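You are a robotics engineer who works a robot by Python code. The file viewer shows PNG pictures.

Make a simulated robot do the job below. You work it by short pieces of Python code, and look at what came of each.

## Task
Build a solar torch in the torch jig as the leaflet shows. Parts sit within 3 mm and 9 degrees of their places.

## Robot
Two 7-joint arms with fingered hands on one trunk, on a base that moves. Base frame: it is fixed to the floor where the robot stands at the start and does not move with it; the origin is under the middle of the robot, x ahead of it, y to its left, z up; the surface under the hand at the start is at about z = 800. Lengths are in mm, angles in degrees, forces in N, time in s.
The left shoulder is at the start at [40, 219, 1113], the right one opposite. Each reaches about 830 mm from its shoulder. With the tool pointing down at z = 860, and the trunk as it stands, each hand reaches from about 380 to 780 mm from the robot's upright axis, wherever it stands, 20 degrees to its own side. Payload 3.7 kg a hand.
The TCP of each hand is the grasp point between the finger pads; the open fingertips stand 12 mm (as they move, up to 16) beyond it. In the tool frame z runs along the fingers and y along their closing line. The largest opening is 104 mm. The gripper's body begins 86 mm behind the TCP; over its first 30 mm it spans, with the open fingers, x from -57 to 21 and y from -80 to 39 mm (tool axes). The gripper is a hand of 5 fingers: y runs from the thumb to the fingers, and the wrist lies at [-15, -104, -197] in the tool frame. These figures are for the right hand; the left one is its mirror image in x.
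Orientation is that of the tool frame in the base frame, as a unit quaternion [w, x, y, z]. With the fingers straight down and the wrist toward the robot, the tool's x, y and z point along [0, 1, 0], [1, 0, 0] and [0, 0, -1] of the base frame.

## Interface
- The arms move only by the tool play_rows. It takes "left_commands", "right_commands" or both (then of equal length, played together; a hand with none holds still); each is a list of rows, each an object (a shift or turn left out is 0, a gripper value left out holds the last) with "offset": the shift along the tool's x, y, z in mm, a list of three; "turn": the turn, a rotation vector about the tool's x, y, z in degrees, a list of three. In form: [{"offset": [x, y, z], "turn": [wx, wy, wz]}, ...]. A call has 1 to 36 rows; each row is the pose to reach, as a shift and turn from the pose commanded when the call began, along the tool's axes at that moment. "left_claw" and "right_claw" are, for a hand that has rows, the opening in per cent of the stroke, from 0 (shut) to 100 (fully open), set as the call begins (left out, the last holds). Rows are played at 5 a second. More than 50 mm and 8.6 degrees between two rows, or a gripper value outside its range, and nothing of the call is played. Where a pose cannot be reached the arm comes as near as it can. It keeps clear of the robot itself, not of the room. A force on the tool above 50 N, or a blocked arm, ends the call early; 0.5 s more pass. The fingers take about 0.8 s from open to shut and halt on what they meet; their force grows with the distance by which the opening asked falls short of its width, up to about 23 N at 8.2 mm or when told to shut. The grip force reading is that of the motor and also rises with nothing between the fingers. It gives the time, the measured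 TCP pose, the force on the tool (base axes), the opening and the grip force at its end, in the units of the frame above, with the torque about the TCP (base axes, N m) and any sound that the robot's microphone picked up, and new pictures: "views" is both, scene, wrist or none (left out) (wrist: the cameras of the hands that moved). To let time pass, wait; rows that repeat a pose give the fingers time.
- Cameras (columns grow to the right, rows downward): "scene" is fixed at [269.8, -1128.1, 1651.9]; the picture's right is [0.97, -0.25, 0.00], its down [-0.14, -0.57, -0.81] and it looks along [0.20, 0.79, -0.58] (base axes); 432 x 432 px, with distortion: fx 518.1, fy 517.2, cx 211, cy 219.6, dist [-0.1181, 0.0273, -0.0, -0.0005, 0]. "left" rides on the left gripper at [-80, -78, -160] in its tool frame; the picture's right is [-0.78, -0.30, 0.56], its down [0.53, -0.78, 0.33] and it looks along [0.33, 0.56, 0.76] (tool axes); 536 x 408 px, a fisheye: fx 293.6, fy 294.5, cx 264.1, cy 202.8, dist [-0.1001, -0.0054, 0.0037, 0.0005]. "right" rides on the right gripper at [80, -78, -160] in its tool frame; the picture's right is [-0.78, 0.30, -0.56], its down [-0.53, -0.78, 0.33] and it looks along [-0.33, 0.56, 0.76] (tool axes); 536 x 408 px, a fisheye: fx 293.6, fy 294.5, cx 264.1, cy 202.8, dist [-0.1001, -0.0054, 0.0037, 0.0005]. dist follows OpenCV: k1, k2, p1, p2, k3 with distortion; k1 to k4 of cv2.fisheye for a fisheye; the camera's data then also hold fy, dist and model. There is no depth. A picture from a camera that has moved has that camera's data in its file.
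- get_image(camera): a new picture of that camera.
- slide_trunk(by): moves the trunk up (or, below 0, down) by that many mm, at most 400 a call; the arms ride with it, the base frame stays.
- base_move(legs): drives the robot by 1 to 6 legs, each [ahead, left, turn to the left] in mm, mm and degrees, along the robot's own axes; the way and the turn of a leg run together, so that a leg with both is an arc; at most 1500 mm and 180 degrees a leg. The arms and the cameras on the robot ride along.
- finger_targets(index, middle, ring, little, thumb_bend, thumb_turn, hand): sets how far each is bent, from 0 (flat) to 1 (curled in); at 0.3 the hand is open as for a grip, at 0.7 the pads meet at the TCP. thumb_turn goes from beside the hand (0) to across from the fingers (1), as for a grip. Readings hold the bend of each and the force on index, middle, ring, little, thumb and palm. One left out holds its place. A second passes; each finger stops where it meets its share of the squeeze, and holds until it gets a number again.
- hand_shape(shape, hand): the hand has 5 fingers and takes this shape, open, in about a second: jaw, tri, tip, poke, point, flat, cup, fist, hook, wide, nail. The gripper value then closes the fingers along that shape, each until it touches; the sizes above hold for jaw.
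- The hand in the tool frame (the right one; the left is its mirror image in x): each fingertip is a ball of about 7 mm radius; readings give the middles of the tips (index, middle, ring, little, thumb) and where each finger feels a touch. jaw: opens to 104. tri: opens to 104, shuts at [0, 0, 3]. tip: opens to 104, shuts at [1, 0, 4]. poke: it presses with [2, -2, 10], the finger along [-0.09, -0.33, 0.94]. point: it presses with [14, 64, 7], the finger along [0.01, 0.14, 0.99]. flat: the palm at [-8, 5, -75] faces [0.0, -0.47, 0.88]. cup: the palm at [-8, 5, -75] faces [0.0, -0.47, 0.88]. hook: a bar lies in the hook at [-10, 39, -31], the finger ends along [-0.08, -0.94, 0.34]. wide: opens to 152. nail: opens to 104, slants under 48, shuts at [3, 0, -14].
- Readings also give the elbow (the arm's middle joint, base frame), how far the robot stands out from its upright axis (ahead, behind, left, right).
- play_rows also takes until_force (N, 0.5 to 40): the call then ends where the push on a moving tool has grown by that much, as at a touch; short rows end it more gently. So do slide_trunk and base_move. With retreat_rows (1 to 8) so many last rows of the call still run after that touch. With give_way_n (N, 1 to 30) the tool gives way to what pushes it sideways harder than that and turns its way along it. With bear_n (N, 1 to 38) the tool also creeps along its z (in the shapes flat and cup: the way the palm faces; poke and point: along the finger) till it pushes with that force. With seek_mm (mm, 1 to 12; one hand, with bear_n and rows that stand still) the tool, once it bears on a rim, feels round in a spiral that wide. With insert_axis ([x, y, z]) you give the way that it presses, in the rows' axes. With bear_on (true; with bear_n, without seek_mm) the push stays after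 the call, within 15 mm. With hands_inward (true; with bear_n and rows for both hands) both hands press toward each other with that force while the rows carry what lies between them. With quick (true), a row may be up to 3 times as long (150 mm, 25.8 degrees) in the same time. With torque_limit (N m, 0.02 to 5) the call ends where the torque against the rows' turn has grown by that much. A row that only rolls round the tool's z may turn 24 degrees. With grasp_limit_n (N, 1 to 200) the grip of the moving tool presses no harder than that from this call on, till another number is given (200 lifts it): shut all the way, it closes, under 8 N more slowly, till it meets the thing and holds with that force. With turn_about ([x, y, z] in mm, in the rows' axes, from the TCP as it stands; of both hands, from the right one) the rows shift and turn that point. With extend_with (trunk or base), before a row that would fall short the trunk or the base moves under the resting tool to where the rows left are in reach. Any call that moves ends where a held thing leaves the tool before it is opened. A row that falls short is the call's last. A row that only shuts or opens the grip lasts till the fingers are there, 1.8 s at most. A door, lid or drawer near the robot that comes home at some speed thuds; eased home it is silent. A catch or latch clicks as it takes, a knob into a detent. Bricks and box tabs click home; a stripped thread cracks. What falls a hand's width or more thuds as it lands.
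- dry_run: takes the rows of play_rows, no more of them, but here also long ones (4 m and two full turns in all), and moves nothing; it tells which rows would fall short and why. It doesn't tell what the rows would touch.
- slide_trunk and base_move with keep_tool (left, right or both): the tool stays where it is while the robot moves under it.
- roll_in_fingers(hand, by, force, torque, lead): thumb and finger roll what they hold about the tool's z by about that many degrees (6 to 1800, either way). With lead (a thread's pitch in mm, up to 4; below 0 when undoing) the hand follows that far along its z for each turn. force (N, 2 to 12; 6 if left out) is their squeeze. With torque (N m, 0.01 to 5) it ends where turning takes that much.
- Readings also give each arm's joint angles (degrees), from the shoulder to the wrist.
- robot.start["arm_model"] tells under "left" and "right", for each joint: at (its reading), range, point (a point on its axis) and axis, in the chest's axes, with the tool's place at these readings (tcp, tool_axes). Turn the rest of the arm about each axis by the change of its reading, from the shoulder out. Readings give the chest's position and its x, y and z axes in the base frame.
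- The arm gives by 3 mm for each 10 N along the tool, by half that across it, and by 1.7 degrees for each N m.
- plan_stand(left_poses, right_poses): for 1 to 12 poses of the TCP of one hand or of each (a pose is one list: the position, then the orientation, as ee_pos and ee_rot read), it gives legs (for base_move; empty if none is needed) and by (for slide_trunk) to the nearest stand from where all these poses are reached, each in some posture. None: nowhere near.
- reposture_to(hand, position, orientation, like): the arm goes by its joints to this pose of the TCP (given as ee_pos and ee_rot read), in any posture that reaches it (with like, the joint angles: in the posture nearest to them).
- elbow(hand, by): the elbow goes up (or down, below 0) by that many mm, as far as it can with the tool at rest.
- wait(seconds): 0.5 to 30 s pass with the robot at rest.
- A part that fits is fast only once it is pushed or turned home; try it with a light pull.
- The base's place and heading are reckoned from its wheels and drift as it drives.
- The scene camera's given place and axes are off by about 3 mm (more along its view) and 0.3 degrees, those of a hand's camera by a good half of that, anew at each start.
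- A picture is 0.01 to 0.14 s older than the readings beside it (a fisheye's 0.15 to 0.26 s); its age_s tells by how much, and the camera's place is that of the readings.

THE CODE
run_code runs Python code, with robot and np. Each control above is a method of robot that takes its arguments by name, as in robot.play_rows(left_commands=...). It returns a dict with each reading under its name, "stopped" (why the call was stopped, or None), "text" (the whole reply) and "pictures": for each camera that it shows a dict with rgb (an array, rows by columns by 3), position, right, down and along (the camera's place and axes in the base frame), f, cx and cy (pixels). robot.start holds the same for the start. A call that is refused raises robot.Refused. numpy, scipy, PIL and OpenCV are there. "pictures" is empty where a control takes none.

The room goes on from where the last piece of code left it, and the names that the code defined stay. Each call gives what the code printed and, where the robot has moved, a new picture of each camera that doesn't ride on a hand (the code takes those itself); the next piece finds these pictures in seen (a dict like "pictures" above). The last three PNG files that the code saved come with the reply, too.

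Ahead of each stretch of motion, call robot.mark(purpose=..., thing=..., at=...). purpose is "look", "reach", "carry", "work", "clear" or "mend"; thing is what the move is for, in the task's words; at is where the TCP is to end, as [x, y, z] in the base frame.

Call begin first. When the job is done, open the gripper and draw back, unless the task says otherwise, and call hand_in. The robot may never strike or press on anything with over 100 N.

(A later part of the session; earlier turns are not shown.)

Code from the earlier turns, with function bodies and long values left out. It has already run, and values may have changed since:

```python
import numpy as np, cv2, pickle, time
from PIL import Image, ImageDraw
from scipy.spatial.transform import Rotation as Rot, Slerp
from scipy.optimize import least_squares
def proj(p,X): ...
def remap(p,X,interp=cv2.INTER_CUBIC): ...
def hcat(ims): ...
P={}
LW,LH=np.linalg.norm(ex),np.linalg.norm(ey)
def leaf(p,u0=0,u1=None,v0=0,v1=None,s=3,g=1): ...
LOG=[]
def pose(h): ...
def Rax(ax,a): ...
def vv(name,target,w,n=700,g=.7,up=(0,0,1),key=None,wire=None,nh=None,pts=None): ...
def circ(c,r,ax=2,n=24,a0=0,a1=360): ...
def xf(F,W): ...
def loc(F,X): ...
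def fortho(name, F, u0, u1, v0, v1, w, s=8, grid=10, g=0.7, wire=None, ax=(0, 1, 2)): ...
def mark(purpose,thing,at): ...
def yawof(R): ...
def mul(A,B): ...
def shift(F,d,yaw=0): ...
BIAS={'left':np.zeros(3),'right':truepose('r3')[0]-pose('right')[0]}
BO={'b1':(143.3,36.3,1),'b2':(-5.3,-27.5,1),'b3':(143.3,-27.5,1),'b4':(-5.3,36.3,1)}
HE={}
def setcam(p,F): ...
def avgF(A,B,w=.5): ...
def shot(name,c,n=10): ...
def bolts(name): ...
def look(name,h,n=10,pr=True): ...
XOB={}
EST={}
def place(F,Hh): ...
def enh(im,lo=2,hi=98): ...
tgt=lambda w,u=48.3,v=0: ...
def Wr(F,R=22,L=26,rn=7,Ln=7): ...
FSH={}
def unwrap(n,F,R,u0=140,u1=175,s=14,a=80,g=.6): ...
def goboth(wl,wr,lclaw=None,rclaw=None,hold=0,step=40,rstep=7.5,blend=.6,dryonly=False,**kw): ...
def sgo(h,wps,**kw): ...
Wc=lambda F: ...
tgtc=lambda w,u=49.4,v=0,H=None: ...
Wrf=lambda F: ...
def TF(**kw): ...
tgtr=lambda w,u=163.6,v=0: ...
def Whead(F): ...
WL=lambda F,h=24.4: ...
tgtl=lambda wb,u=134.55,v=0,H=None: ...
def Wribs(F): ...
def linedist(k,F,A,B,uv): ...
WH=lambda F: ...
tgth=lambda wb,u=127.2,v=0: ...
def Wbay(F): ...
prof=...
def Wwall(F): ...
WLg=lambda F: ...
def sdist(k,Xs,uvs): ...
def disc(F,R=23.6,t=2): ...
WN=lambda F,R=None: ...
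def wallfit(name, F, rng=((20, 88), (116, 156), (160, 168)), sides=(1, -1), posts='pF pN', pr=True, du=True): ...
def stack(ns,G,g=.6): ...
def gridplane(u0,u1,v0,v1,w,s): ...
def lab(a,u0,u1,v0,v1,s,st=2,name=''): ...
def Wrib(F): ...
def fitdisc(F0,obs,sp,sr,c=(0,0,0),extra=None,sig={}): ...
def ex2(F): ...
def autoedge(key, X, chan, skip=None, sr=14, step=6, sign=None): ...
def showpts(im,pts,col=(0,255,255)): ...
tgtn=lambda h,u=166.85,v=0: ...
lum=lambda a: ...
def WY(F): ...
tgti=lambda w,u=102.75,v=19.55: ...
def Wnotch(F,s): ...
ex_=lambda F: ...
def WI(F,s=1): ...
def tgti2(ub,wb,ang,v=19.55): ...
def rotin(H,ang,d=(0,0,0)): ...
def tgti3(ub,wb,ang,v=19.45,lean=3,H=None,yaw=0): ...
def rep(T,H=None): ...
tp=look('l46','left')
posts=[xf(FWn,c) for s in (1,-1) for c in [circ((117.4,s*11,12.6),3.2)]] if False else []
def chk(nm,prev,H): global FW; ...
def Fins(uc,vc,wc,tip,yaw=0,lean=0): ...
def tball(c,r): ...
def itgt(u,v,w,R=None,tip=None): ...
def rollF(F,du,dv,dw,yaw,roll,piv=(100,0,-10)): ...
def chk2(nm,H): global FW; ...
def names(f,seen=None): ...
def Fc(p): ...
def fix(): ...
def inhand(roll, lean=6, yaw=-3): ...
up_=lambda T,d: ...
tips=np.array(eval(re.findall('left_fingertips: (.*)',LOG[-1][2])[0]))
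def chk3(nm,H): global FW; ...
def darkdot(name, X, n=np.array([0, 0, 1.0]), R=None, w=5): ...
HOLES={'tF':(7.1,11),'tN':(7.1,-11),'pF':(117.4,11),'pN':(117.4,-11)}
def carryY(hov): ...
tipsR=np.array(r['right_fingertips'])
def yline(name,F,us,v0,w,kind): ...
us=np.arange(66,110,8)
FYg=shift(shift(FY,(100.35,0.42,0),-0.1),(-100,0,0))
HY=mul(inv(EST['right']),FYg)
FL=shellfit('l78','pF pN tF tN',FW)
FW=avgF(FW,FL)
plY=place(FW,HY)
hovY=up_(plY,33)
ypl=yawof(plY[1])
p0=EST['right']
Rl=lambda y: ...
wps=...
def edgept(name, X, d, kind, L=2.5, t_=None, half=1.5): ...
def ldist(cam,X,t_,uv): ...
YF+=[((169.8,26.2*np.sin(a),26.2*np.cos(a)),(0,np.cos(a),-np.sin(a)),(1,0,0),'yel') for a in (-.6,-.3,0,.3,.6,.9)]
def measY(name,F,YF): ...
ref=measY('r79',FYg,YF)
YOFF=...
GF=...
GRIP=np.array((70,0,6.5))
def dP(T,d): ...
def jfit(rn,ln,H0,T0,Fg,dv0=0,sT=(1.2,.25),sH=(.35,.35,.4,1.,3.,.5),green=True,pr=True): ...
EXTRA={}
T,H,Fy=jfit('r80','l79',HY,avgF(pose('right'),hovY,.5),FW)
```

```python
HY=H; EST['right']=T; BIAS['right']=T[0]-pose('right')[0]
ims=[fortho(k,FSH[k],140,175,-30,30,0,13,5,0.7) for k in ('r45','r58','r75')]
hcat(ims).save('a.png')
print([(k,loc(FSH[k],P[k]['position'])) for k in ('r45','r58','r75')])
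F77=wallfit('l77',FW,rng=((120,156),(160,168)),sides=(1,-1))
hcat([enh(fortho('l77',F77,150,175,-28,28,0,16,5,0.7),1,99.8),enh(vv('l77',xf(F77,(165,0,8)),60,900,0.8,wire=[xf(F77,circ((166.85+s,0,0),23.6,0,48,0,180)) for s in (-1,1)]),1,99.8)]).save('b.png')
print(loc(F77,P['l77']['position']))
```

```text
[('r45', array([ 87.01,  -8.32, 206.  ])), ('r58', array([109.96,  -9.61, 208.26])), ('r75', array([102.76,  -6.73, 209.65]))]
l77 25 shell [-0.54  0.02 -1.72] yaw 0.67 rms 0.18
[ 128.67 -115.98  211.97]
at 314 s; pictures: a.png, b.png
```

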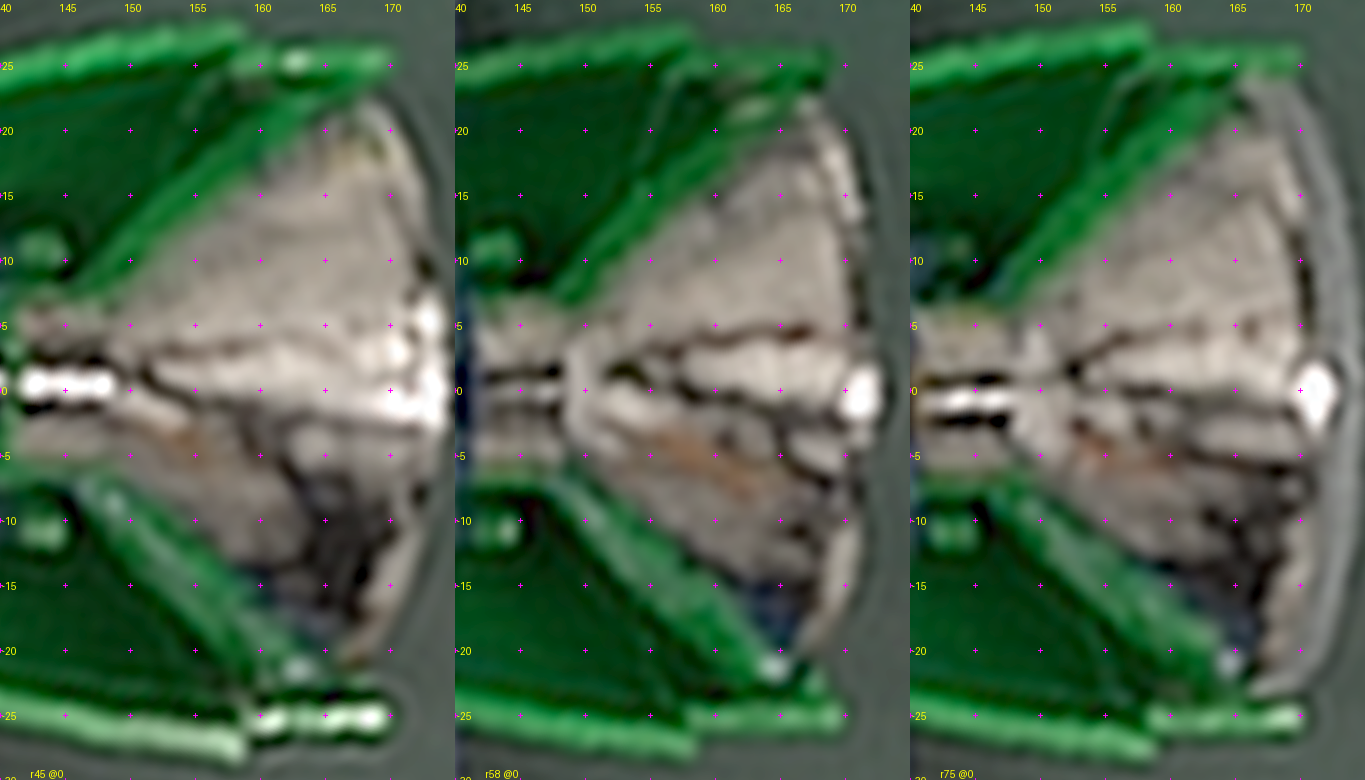

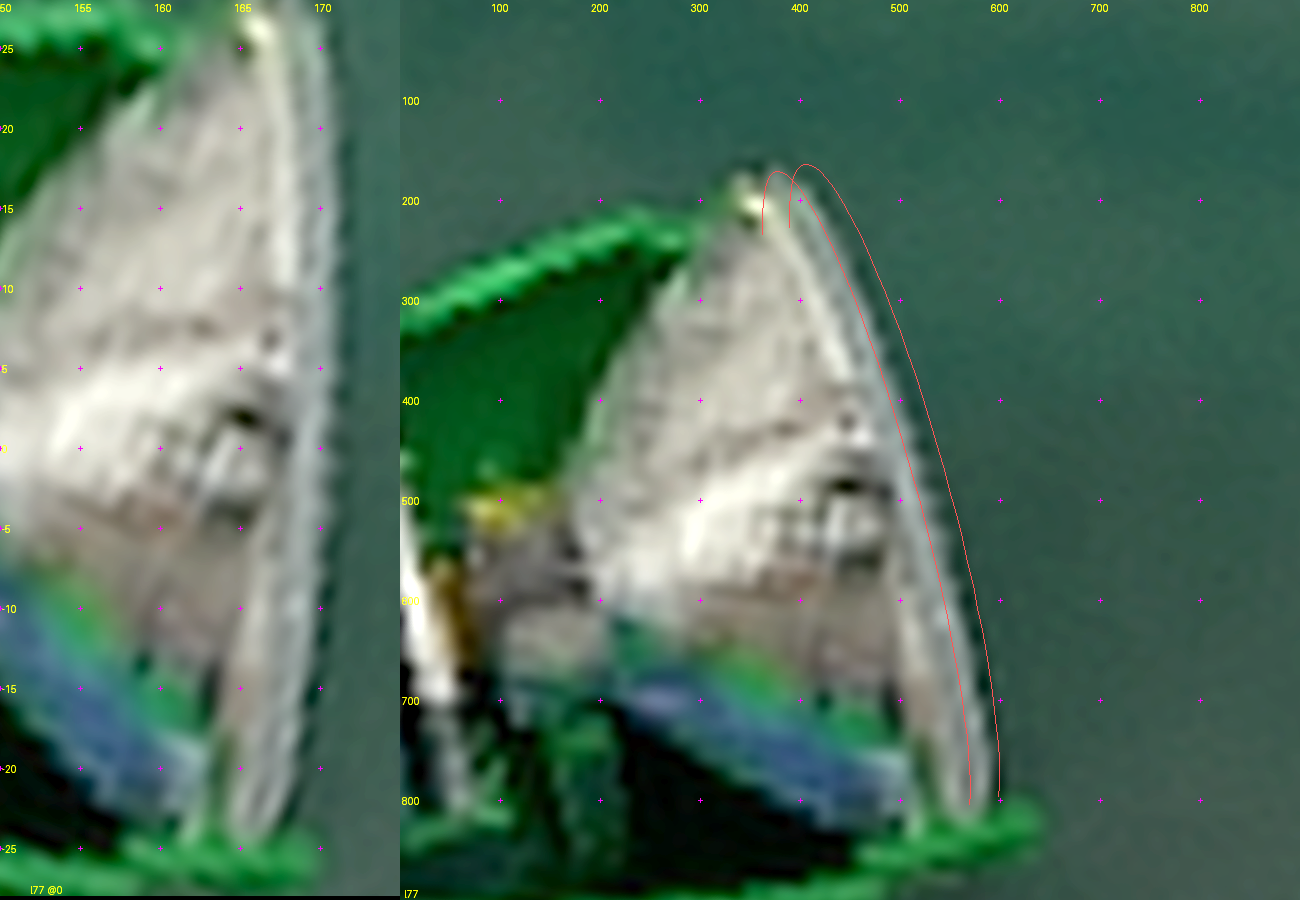

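```python
def ytgt(du,dv,dw,pitch=0,yaw=0,roll=0):
    G=shift(FW,(103+du,dv,dw),yaw); G=mul(G,(np.zeros(3),Rax((0,1,0),-pitch)@Rax((1,0,0),roll))); return place(shift(G,(-103,0,0)),HY)
y1=ytgt(0,0,26); y2=ytgt(0,0,13.5)
r=sgo('right',[(*y1,4),(*y2,5)],hold=1)
def ychk(rn,ln,**kw):
    global HY
    T0=EST['right']
    shot(rn,'right'); 
    P[rn]=setcam(P[rn],mul(T0,HE['right'])); bolts(rn)
    look(ln,'left',pr=False)
    T,H,Fy=jfit(rn,ln,HY,T0,FW,**kw)
    HY=H; EST['right']=T; BIAS['right']=T[0]-pose('right')[0]
    fortho(rn,FW,70,178,0,40,0,16,5,0.7,wire=Wwall(FW)+WI(Fins(102.6,19.55,0,0),1)+WY(Fy)).save('a.png')
    hcat([enh(fortho(rn,FW,80,178,8,34,0,16,5,0.7),1,99.8)]).save('b.png')
    vv(ln,xf(FW,(20,0,5)),90,800,0.8,wire=WY(Fy)+Wwall(FW)).save('c.png')
    return Fy
Fy=ychk('r81','l80',sH=(.25,.25,.3,.5,1.,.25))
```

```text
6 rows: every row is in reach
right fingertips at the last pose, as now bent (base frame): [[430.0, -175.0, 865.0], [427.0, -157.0, 864.0], [454.0, -134.0, 933.0], [453.0, -122.0, 937.0], [478.0, -156.0, 864.0]]
[315.7] stop=None pos=[451.7, -161.8, 868.0] F=[0.2, -0.4, -0.1] T=[0.01, -0.01, -0.01] gap=35.6 gf=9.3 ff=[4.2, 3.6, 0.1, 0.0, 7.8, 0.1]
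    right joints allow a turn about the tool's z of: [130.0, -210.0]
dT [-0.11 -0.49  1.34 -0.04  0.2  -0.15] dH [-0.    0.09  0.1   0.13  0.03 -0.07] n {'Y': 17, 'Yp': 2, 'Lp': 2, 'G': 5, 'B': 1, 'Gp': 0} rms 0.60
  u=0 off [ 0.48  0.12 15.25] +- [0.19 0.3  0.51]
  u=103 off [ 0.48 -0.29 15.07] +- [0.19 0.27 0.82]
  u=169 off [ 0.48 -0.55 14.95] +- [0.19 0.48 1.14]
  roll -0.03
at 316 s; pictures: scene, a.png, b.png, c.png
```

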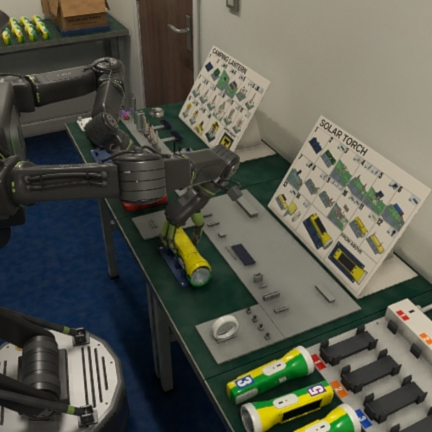

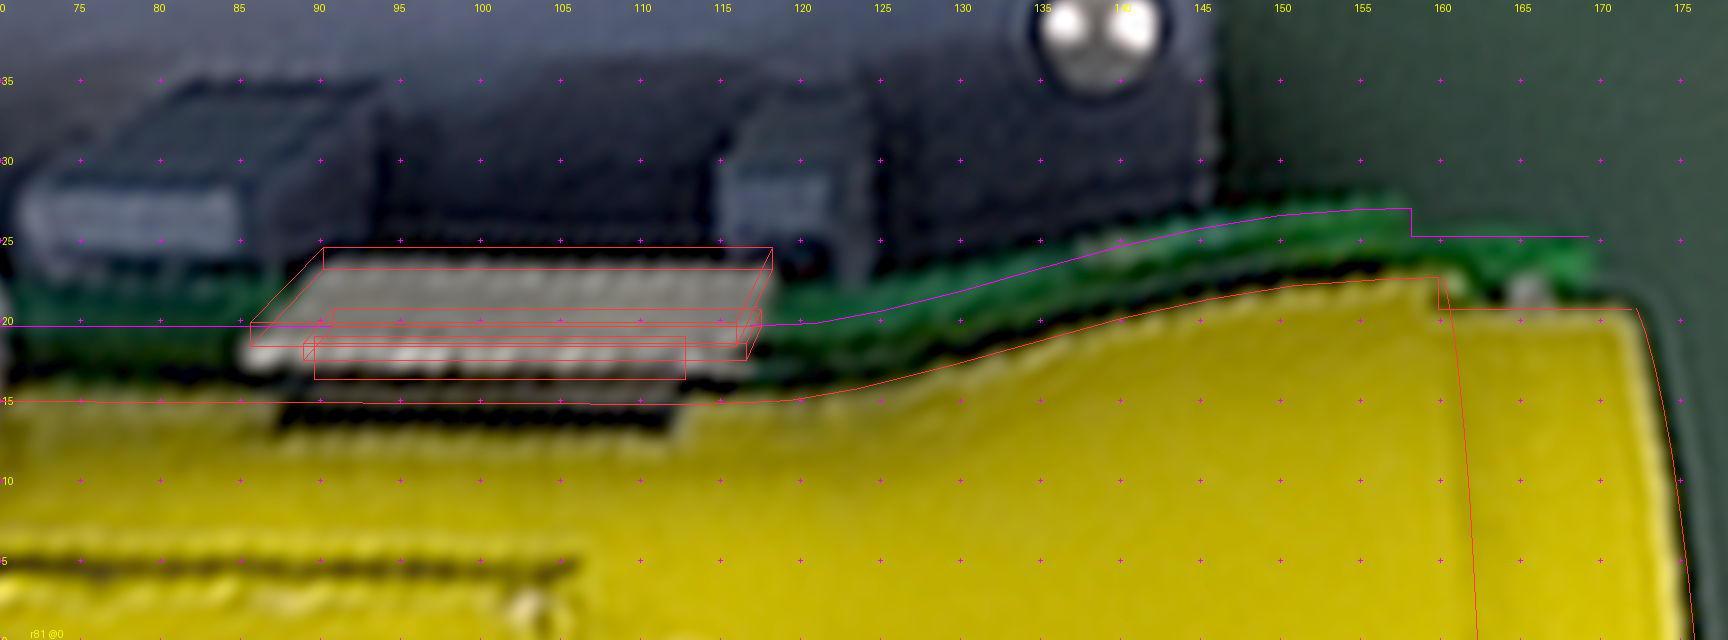

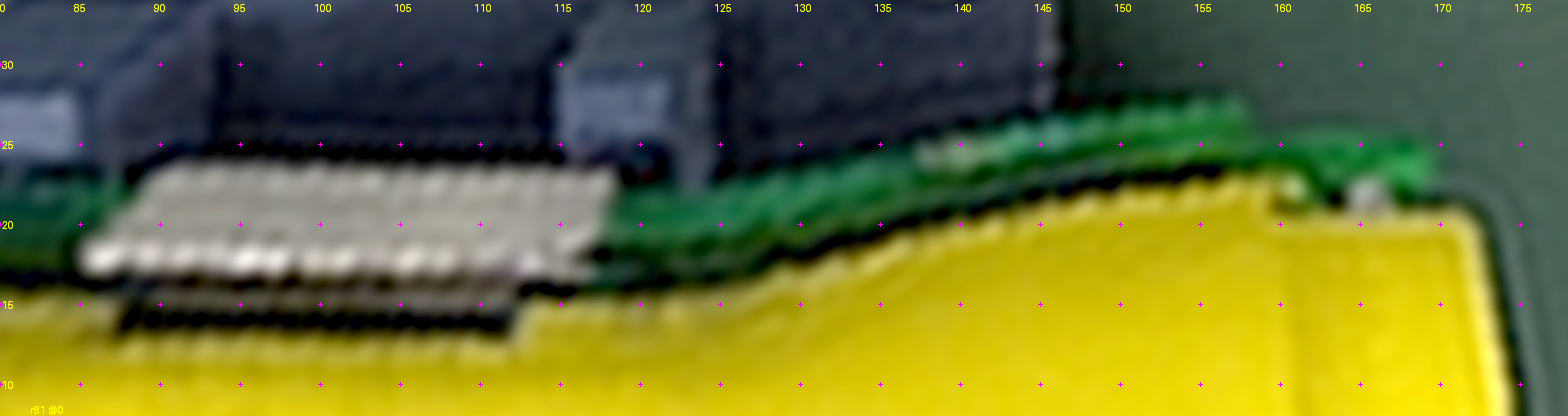

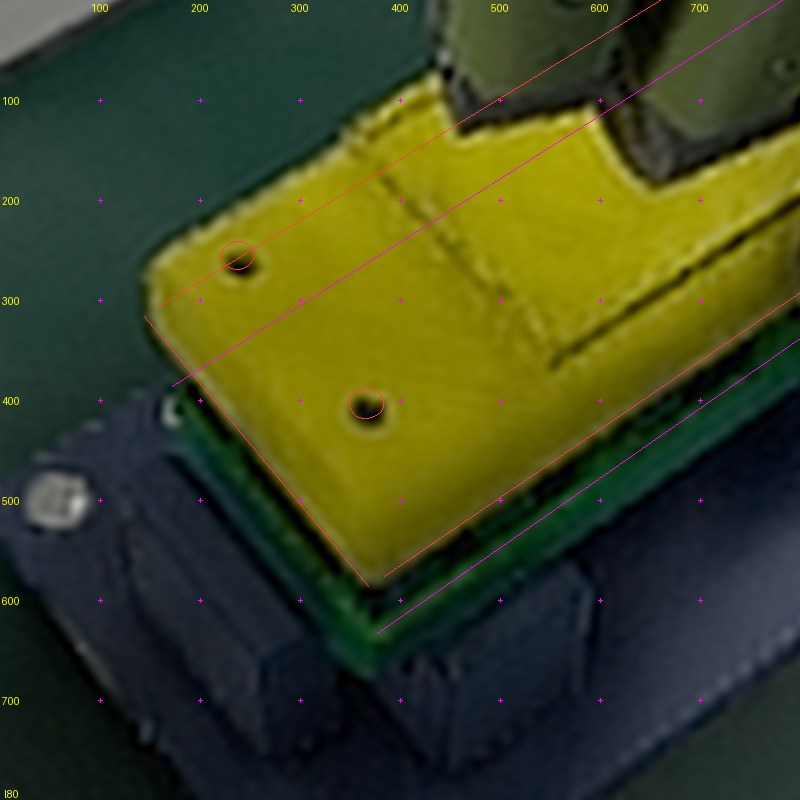

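```python
import inspect
Image.fromarray(P['r81']['rgb']).resize((1072,816),Image.LANCZOS).save('a.png')
Image.fromarray(P['l80']['rgb']).resize((1072,816),Image.LANCZOS).save('b.png')
print(P['r81']['position'],loc(FW,P['r81']['position']),loc(FW,P['l80']['position']))
```

```text
[ 548.2  -220.87 1027.23] [146.06  81.88 184.65] [ -57.27 -101.08  223.12]
at 316 s; pictures: a.png, b.png
```

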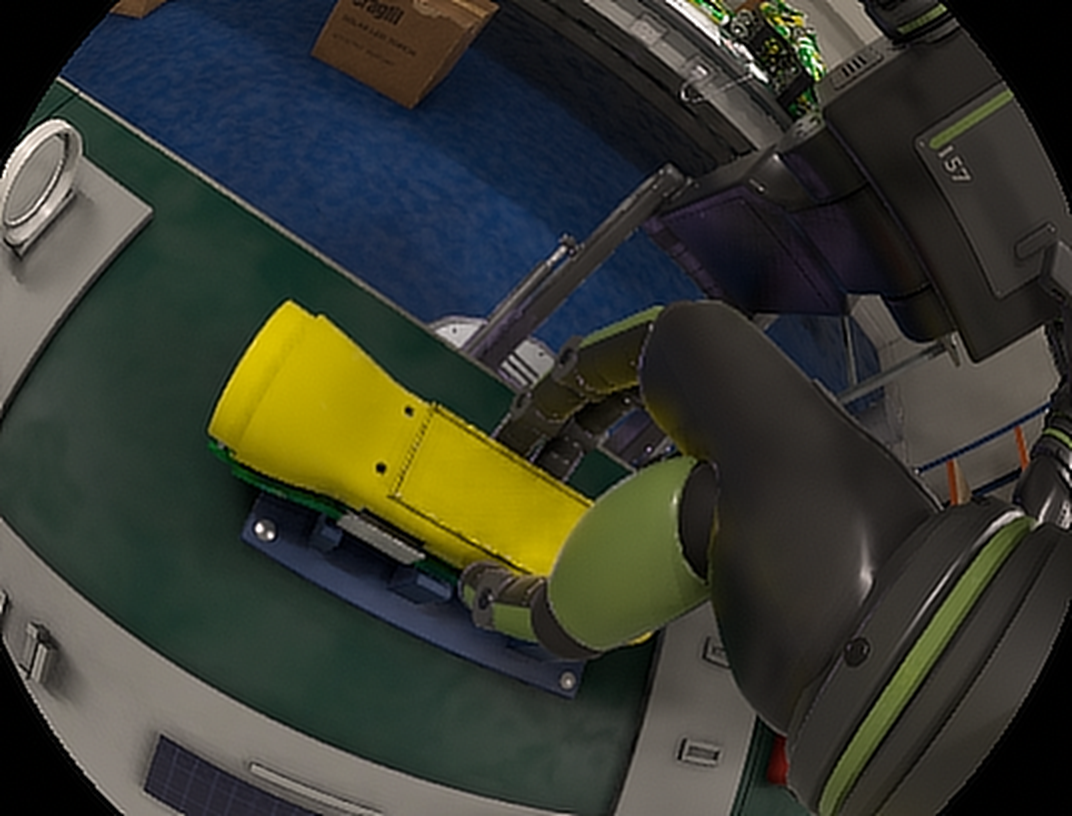

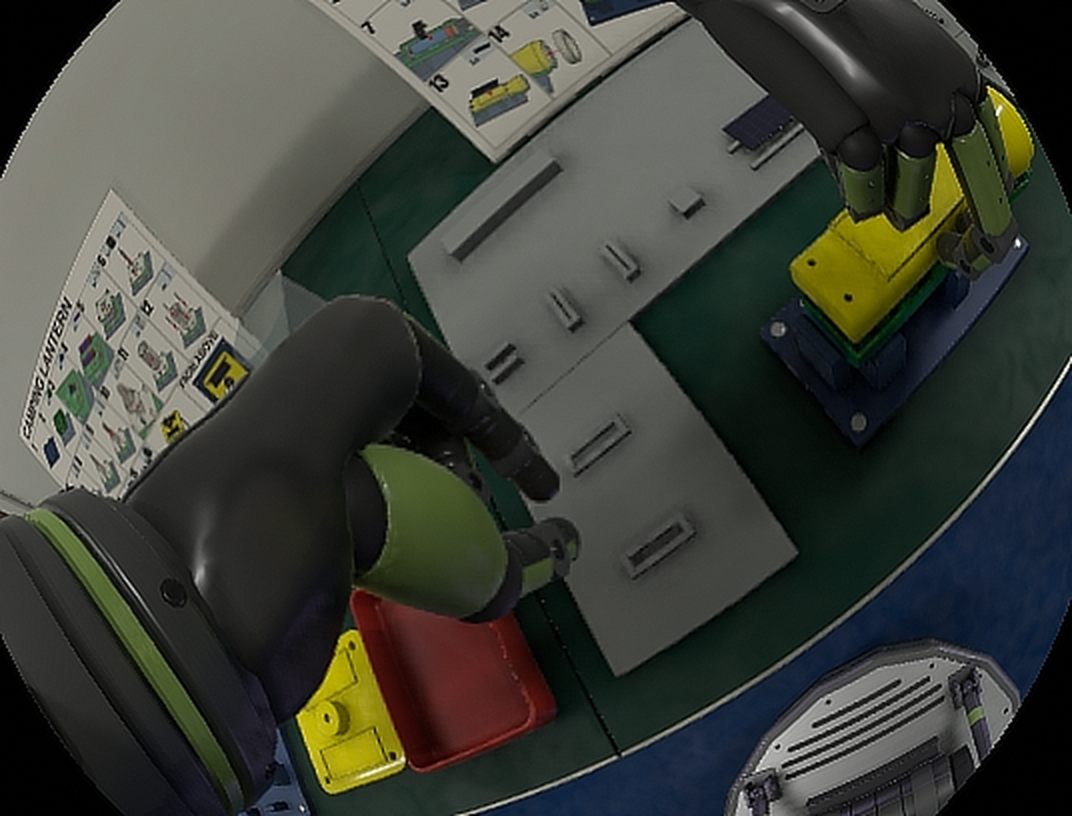

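```python
Fy=mul(EST['right'],HY)
fortho('r81',FW,70,178,0,40,0,12,5,0.7,wire=Wwall(FW)+WI(Fins(102.6,19.55,0,0),1)+WY(Fy)).save('a.png')
enh(fortho('r81',FW,70,178,0,40,0,12,5,0.7),1,99.8).save('b.png')
print([k for k in P if k.startswith('r7') or k.startswith('r8') or k.startswith('l7') or k.startswith('l8')])
for k in ['r78','r79','r80','r81']:
    if k in P: print(k,loc(FW,P[k]['position']))
```

```text
['l7', 'l8', 'r7', 'r8', 'r70', 'r71', 'r72', 'r73', 'r74', 'r75', 'r76', 'l70', 'l71', 'l72', 'l73', 'l74', 'l75', 'l76', 'l77', 'r77', 'r78', 'r79', 'l78', 'r80', 'l79', 'r81', 'l80']
r78 [ 60.31 179.24 152.99]
r79 [ 64.19 174.44 135.05]
r80 [147.17  80.45 198.71]
r81 [146.06  81.88 184.65]
at 316 s; pictures: a.png, b.png
```

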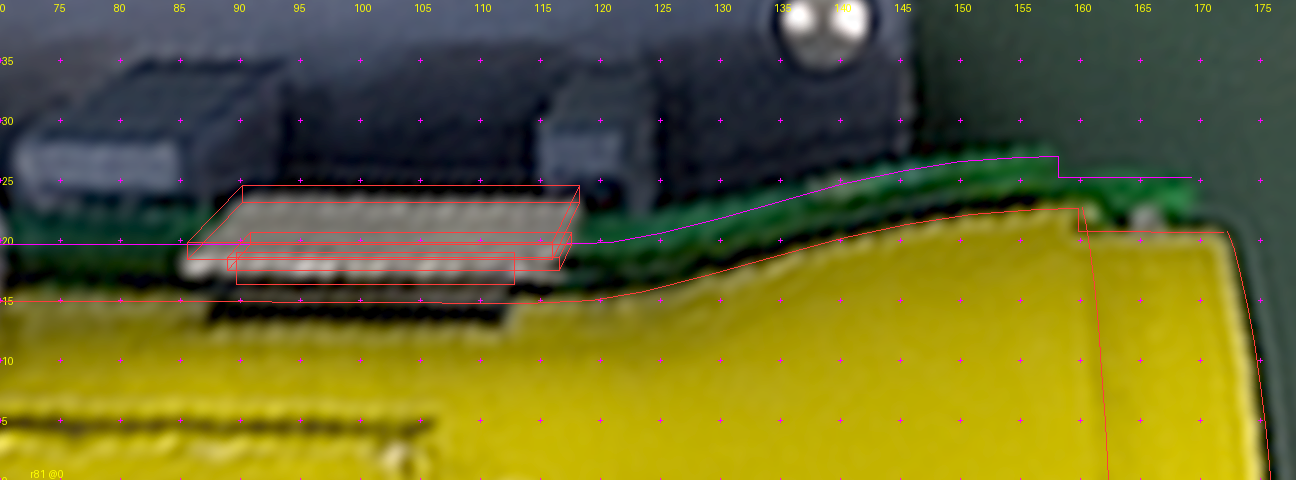

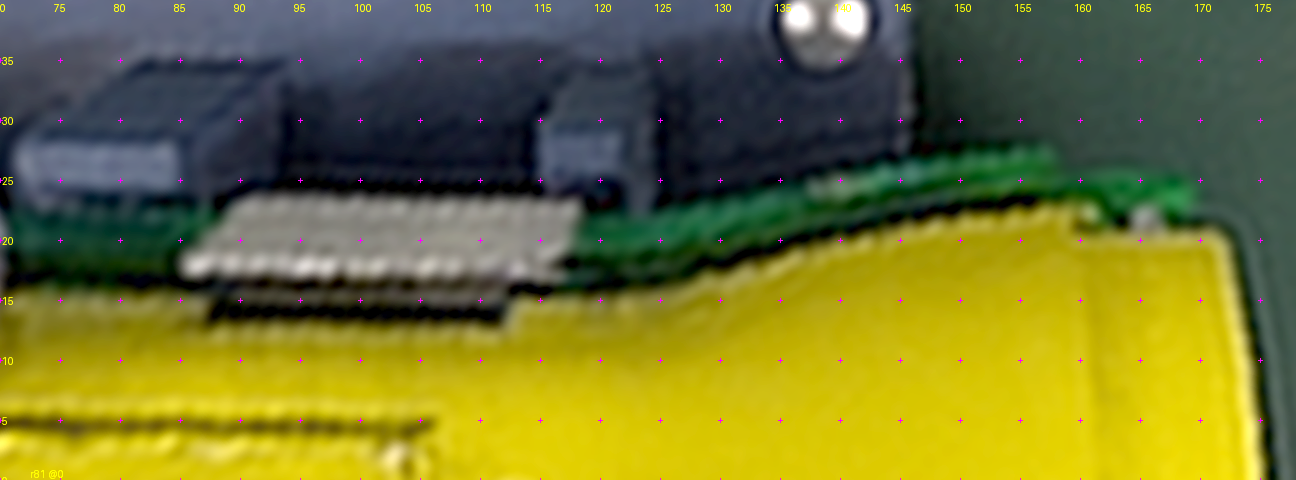

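```python
def ouv(name,u,v,w=0): return proj(P[name],xf(FW,np.array((u,v,w),float)))
EXTRA['r81']=[('Gp',np.array((88.0,21.55,7.25)),None,ouv('r81',85.4,18.0),0,.25),
 ('Gp',np.array((117.2,21.55,7.25)),None,ouv('r81',116.1,17.8),0,.35),
 ('Gp',np.array((88.0,22.25,-7.25)),None,ouv('r81',89.8,23.5),0,.3),
 ('Gp',np.array((117.2,22.25,-7.25)),None,ouv('r81',118.3,23.4),0,.25),
 ('Gp',np.array((158.3,27.3,0)),None,ouv('r81',158.0,26.6),0,.4)]
cam0=P['r81']
T,H_,Fy=jfit('r81','l80',HY,EST['right'],FW,green=False,sH=(.25,.25,.3,.5,1.,.25))
fortho('r81',FW,70,178,0,40,0,12,5,0.7,wire=Wwall(FW)+WI(Fins(102.6,19.55,0,0),1)+WY(Fy)).save('a.png')
vv('l80',xf(FW,(20,0,5)),90,900,0.8,wire=WY(Fy)+Wwall(FW)).save('b.png')
vv('l80',xf(FW,(20,0,5)),90,900,0.8).save('c.png')
print(XOB.get('r81'))
```

```text
dT [ 0.72  0.01 -0.54  0.06  0.07  0.09] dH [ 0.04 -0.05 -0.07  0.09 -0.17  0.11] n {'Y': 17, 'Yp': 2, 'Lp': 2, 'G': 0, 'B': 1, 'Gp': 5} rms 0.97
  u=0 off [ 0.65  0.53 14.53] +- [0.15 0.21 0.29]
  u=103 off [ 0.65  0.49 14.51] +- [0.15 0.24 0.49]
  u=169 off [ 0.65  0.46 14.49] +- [0.15 0.39 0.82]
  roll 0.00
[(array([ 496.34, -222.5 ,  810.  ]), array([131.58, 265.3 ])), (array([ 496.34, -222.5 ,  810.  ]), array([131.58, 265.3 ]))]
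at 316 s; pictures: a.png, b.png, c.png
```

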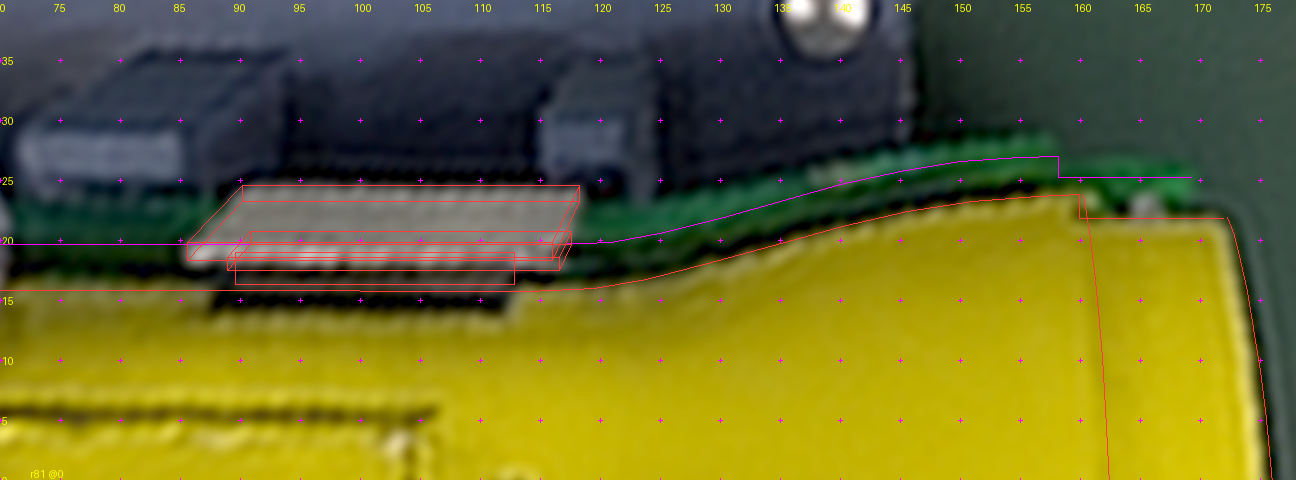

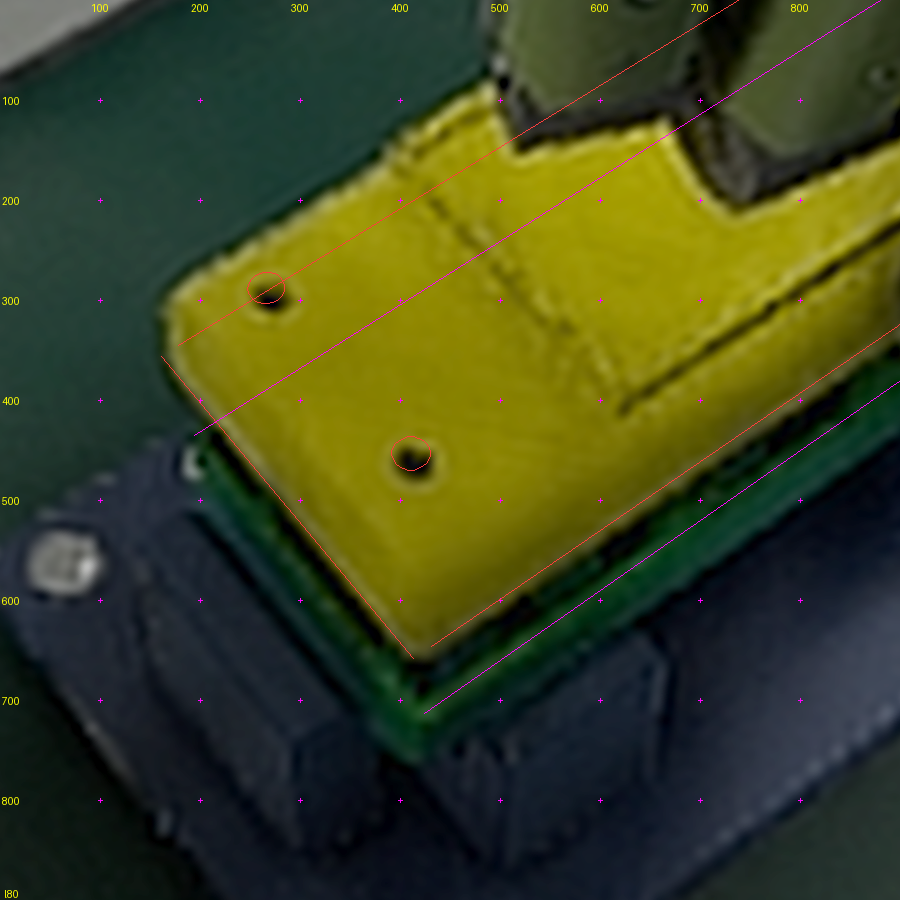

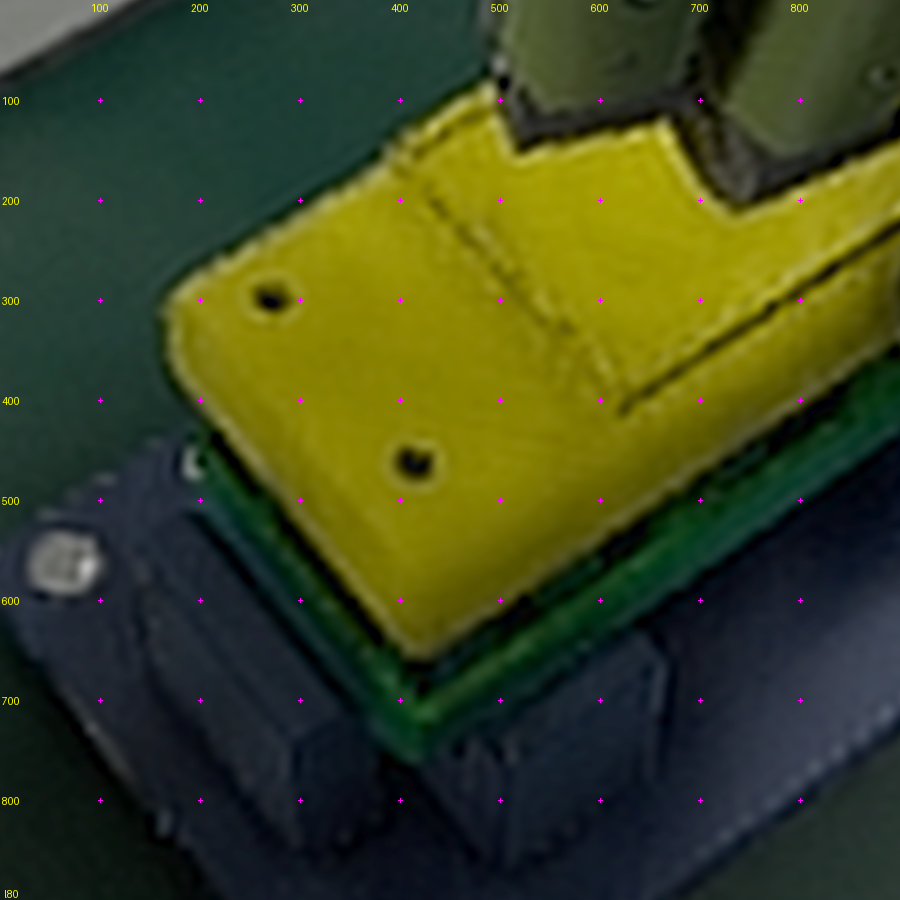

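```python
HY=H_; EST['right']=T; BIAS['right']=T[0]-pose('right')[0]
tg=ytgt(-0.15,0,8.3); fin=ytgt(-0.15,0,0)
mark('carry','yellow shell',fin[0])
r=sgo('right',[tg],step=4)
EXTRA['r82']=[]
Fy=ychk('r82','l81',sH=(.25,.25,.3,.5,1.,.25),green=False)
```

```text
3 rows: every row is in reach
right fingertips at the last pose, as now bent (base frame): [[429.0, -174.0, 859.0], [426.0, -156.0, 858.0], [453.0, -133.0, 927.0], [453.0, -121.0, 930.0], [478.0, -155.0, 858.0]]
[316.7] stop=None pos=[453.6, -161.5, 861.7] F=[0.6, 0.2, -0.3] T=[0.01, -0.02, 0.0] gap=35.6 gf=8.9 ff=[4.2, 3.6, 0.0, 0.0, 7.8, 0.1]
    right joints allow a turn about the tool's z of: [130.0, -210.0]
dT [-0.95 -0.05 -0.01 -0.09  0.   -0.19] dH [-0.04  0.08  0.01  0.1   0.   -0.05] n {'Y': 18, 'Yp': 2, 'Lp': 2, 'G': 0, 'B': 1, 'Gp': 0} rms 0.46
  u=0 off [-0.24 -0.32  8.32] +- [0.17 0.29 0.49]
  u=103 off [-0.24 -0.78  8.39] +- [0.17 0.28 0.77]
  u=169 off [-0.24 -1.08  8.44] +- [0.17 0.47 1.08]
  roll 0.14
at 317 s; pictures: scene, a.png, b.png, c.png
```

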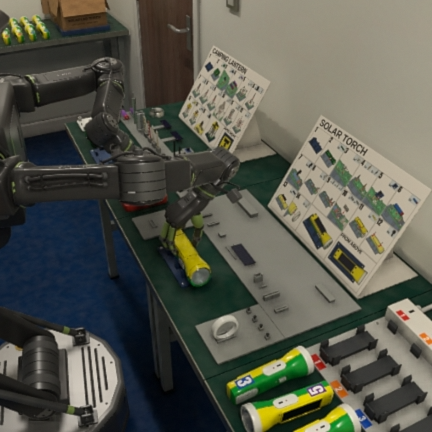

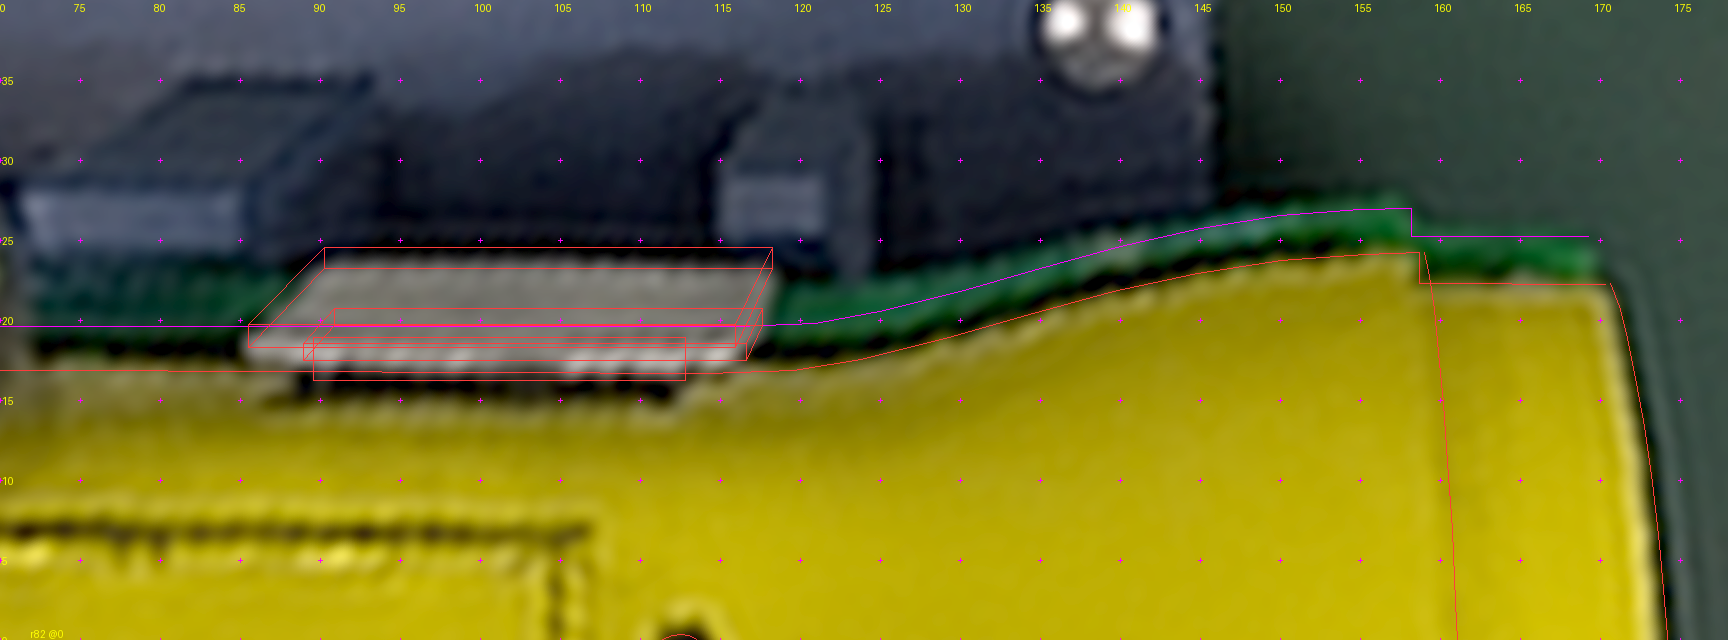

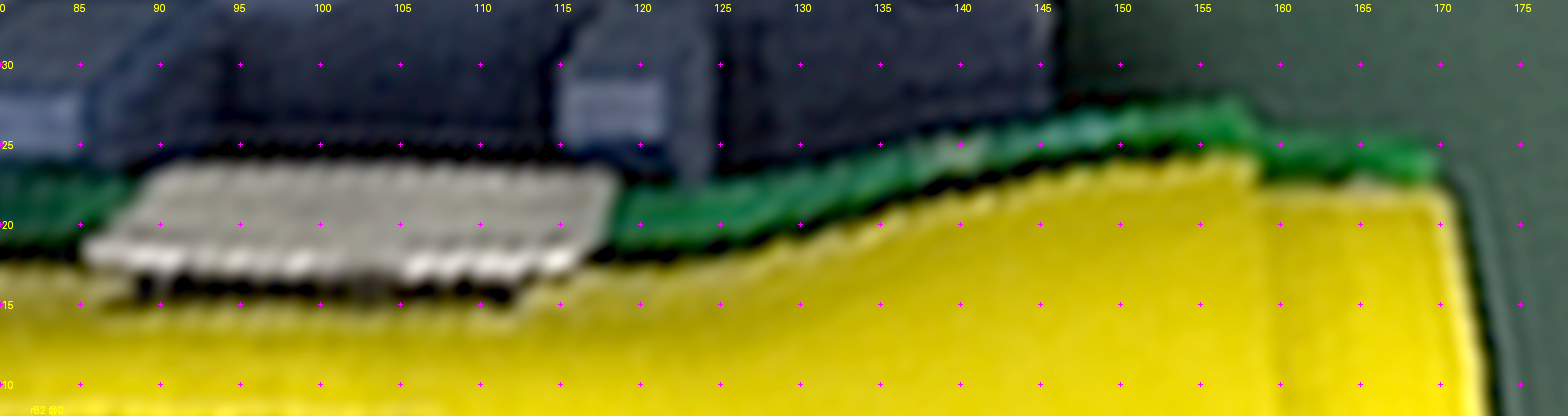

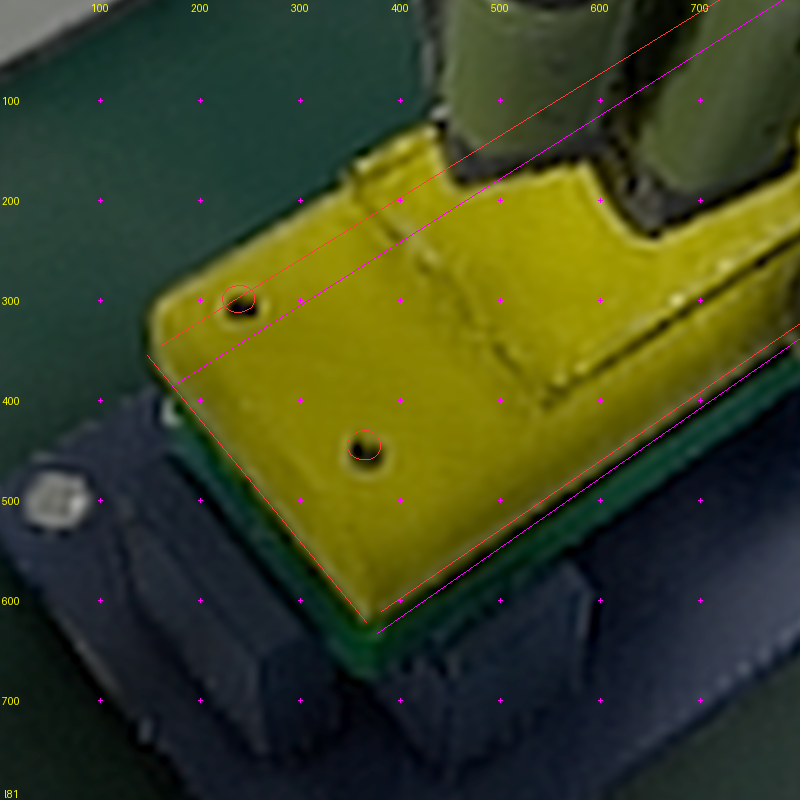

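```python
def addGp(n,pts):
    X=[(88.0,21.55,7.25),(117.2,21.55,7.25),(88.0,22.25,-7.25),(117.2,22.25,-7.25),(158.3,27.3,0)]
    EXTRA[n]=[('Gp',np.array(x),None,ouv(n,*p),0,s) for x,p,s in zip(X,pts,(.25,.35,.3,.25,.4)) if p is not None]
addGp('r82',[(85.3,18.2),(115.8,17.6),(89.8,23.6),(118.3,23.4),(158,26.5)])
T,H_,Fy=jfit('r82','l81',HY,EST['right'],FW,green=False,sH=(.25,.25,.3,.5,1.,.25))
fortho('r82',FW,70,178,0,40,0,12,5,0.7,wire=Wwall(FW)+WI(Fins(102.6,19.55,0,0),1)+WY(Fy)).save('a.png')
hcat([vv('l81',xf(FW,(100,-20,0)),60,600,0.7,wire=WY(Fy)+Wwall(FW)+WI(Fins(103,-19.55,0,0),-1)),vv('l81',xf(FW,(160,-20,0)),60,600,0.7,wire=WY(Fy)+Wwall(FW))]).save('b.png')
```

```text
dT [ 0.61 -0.04 -0.65  0.03  0.06  0.09] dH [ 0.03 -0.02 -0.05  0.07 -0.09  0.05] n {'Y': 18, 'Yp': 2, 'Lp': 2, 'G': 0, 'B': 1, 'Gp': 5} rms 0.82
  u=0 off [-0.05  0.08  7.57] +- [0.15 0.21 0.31]
  u=103 off [-0.05 -0.13  7.72] +- [0.15 0.23 0.48]
  u=169 off [-0.05 -0.26  7.82] +- [0.15 0.36 0.8 ]
  roll 0.17
at 317 s; pictures: a.png, b.png
```

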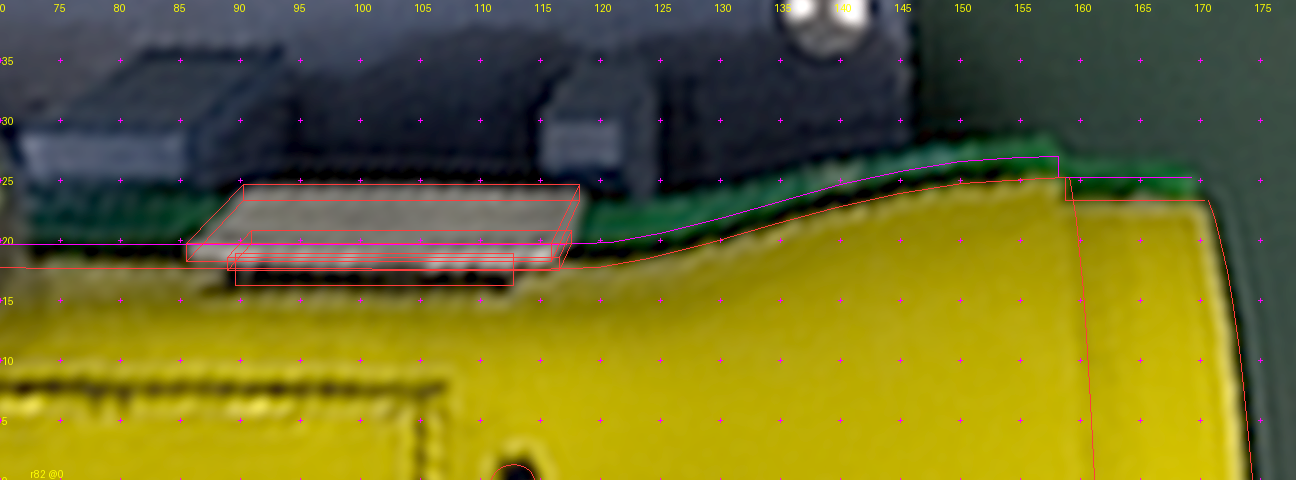

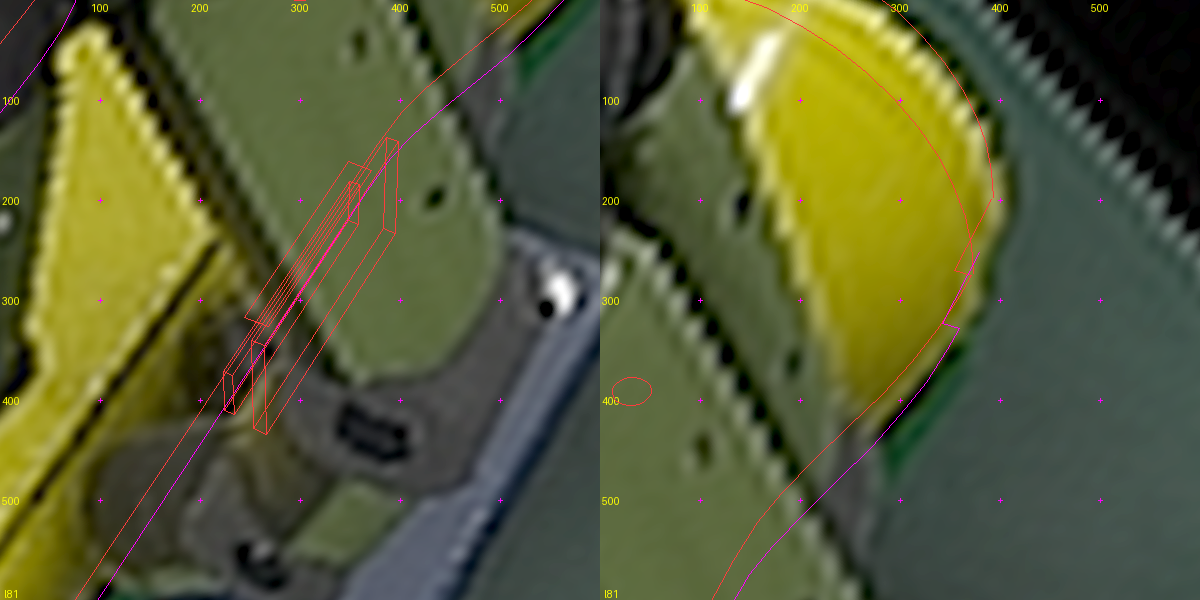

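```python
HY=H_; EST['right']=T; BIAS['right']=T[0]-pose('right')[0]
print(posts)
tp=np.array(tips('right'))+BIAS['right']; print(np.round(loc(FW,tp),1))
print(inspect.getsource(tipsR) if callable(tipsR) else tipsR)
print(LOG[-1].keys() if isinstance(LOG[-1],dict) else type(LOG[-1]))
```

```text
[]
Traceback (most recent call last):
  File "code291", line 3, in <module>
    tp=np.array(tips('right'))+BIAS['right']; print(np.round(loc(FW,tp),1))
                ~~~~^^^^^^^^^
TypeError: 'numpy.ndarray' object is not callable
at 317 s; pictures: none, as the robot has not moved
```

```python
T=EST['right']; print(np.round(loc(FW,xf(T,np.array(r['right_fingertips']))),1))
print(LW,LH)
try:
    a=leaf('r77'); print(type(a))
except Exception as e: print(e)
```

```text
[[ 78.3 -26.7  14.8]
 [ 60.9 -26.8  15.1]
 [ 43.    4.3  82.6]
 [ 30.5   6.5  86.9]
 [ 69.   24.   13.8]]
(p, u0=0, u1=None, v0=0, v1=None, s=3, g=1)
411.95964432057104 296.77626286800387
string indices must be integers, not 'str'
at 317 s; pictures: none, as the robot has not moved
```

```python
tg=ytgt(-0.1,0,-0.3)
r=sgo('right',[tg],step=1.2,ease=False,until_force=3,hold=1)
EXTRA['r83']=[]
Fy=ychk('r83','l82',sH=(.25,.25,.3,.5,2.,.25),green=False)
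```

```text
8 rows: every row is in reach
right fingertips at the last pose, as now bent (base frame): [[430.0, -174.0, 851.0], [426.0, -156.0, 850.0], [453.0, -133.0, 919.0], [453.0, -121.0, 923.0], [478.0, -155.0, 850.0]]
[319.2] stop=stopped in row 8 (right hand): the force on the tool changed by as much as was asked; the commanded pose now lies on the row's line, as far along as the tool got pos=[451.9, -159.8, 856.0] F=[-0.4, -0.9, 1.2] T=[-0.02, 0.0, 0.02] gap=35.8 gf=8.9 ff=[4.5, 3.7, 0.0, 0.0, 7.9, 0.1]
    right joints allow a turn about the tool's z of: [130.0, -210.0] | stopped in row 8 (right hand): the force on the tool changed by as much as was asked; the commanded pose now lies on the row's line, as far along as the tool got
dT [-0.46  0.17  0.62 -0.04  0.01 -0.29] dH [-0.01  0.02  0.09 -0.21 -0.66  0.04] n {'Y': 18, 'Yp': 2, 'Lp': 2, 'G': 0, 'B': 2, 'Gp': 0} rms 0.69
  u=0 off [-0.77 -0.41  1.99] +- [0.17 0.23 0.37]
  u=103 off [-0.78 -0.9   3.04] +- [0.17 0.3  0.64]
  u=169 off [-0.79 -1.22  3.71] +- [0.16 0.48 0.99]
  roll 0.10
at 319 s; pictures: scene, a.png, b.png, c.png
```

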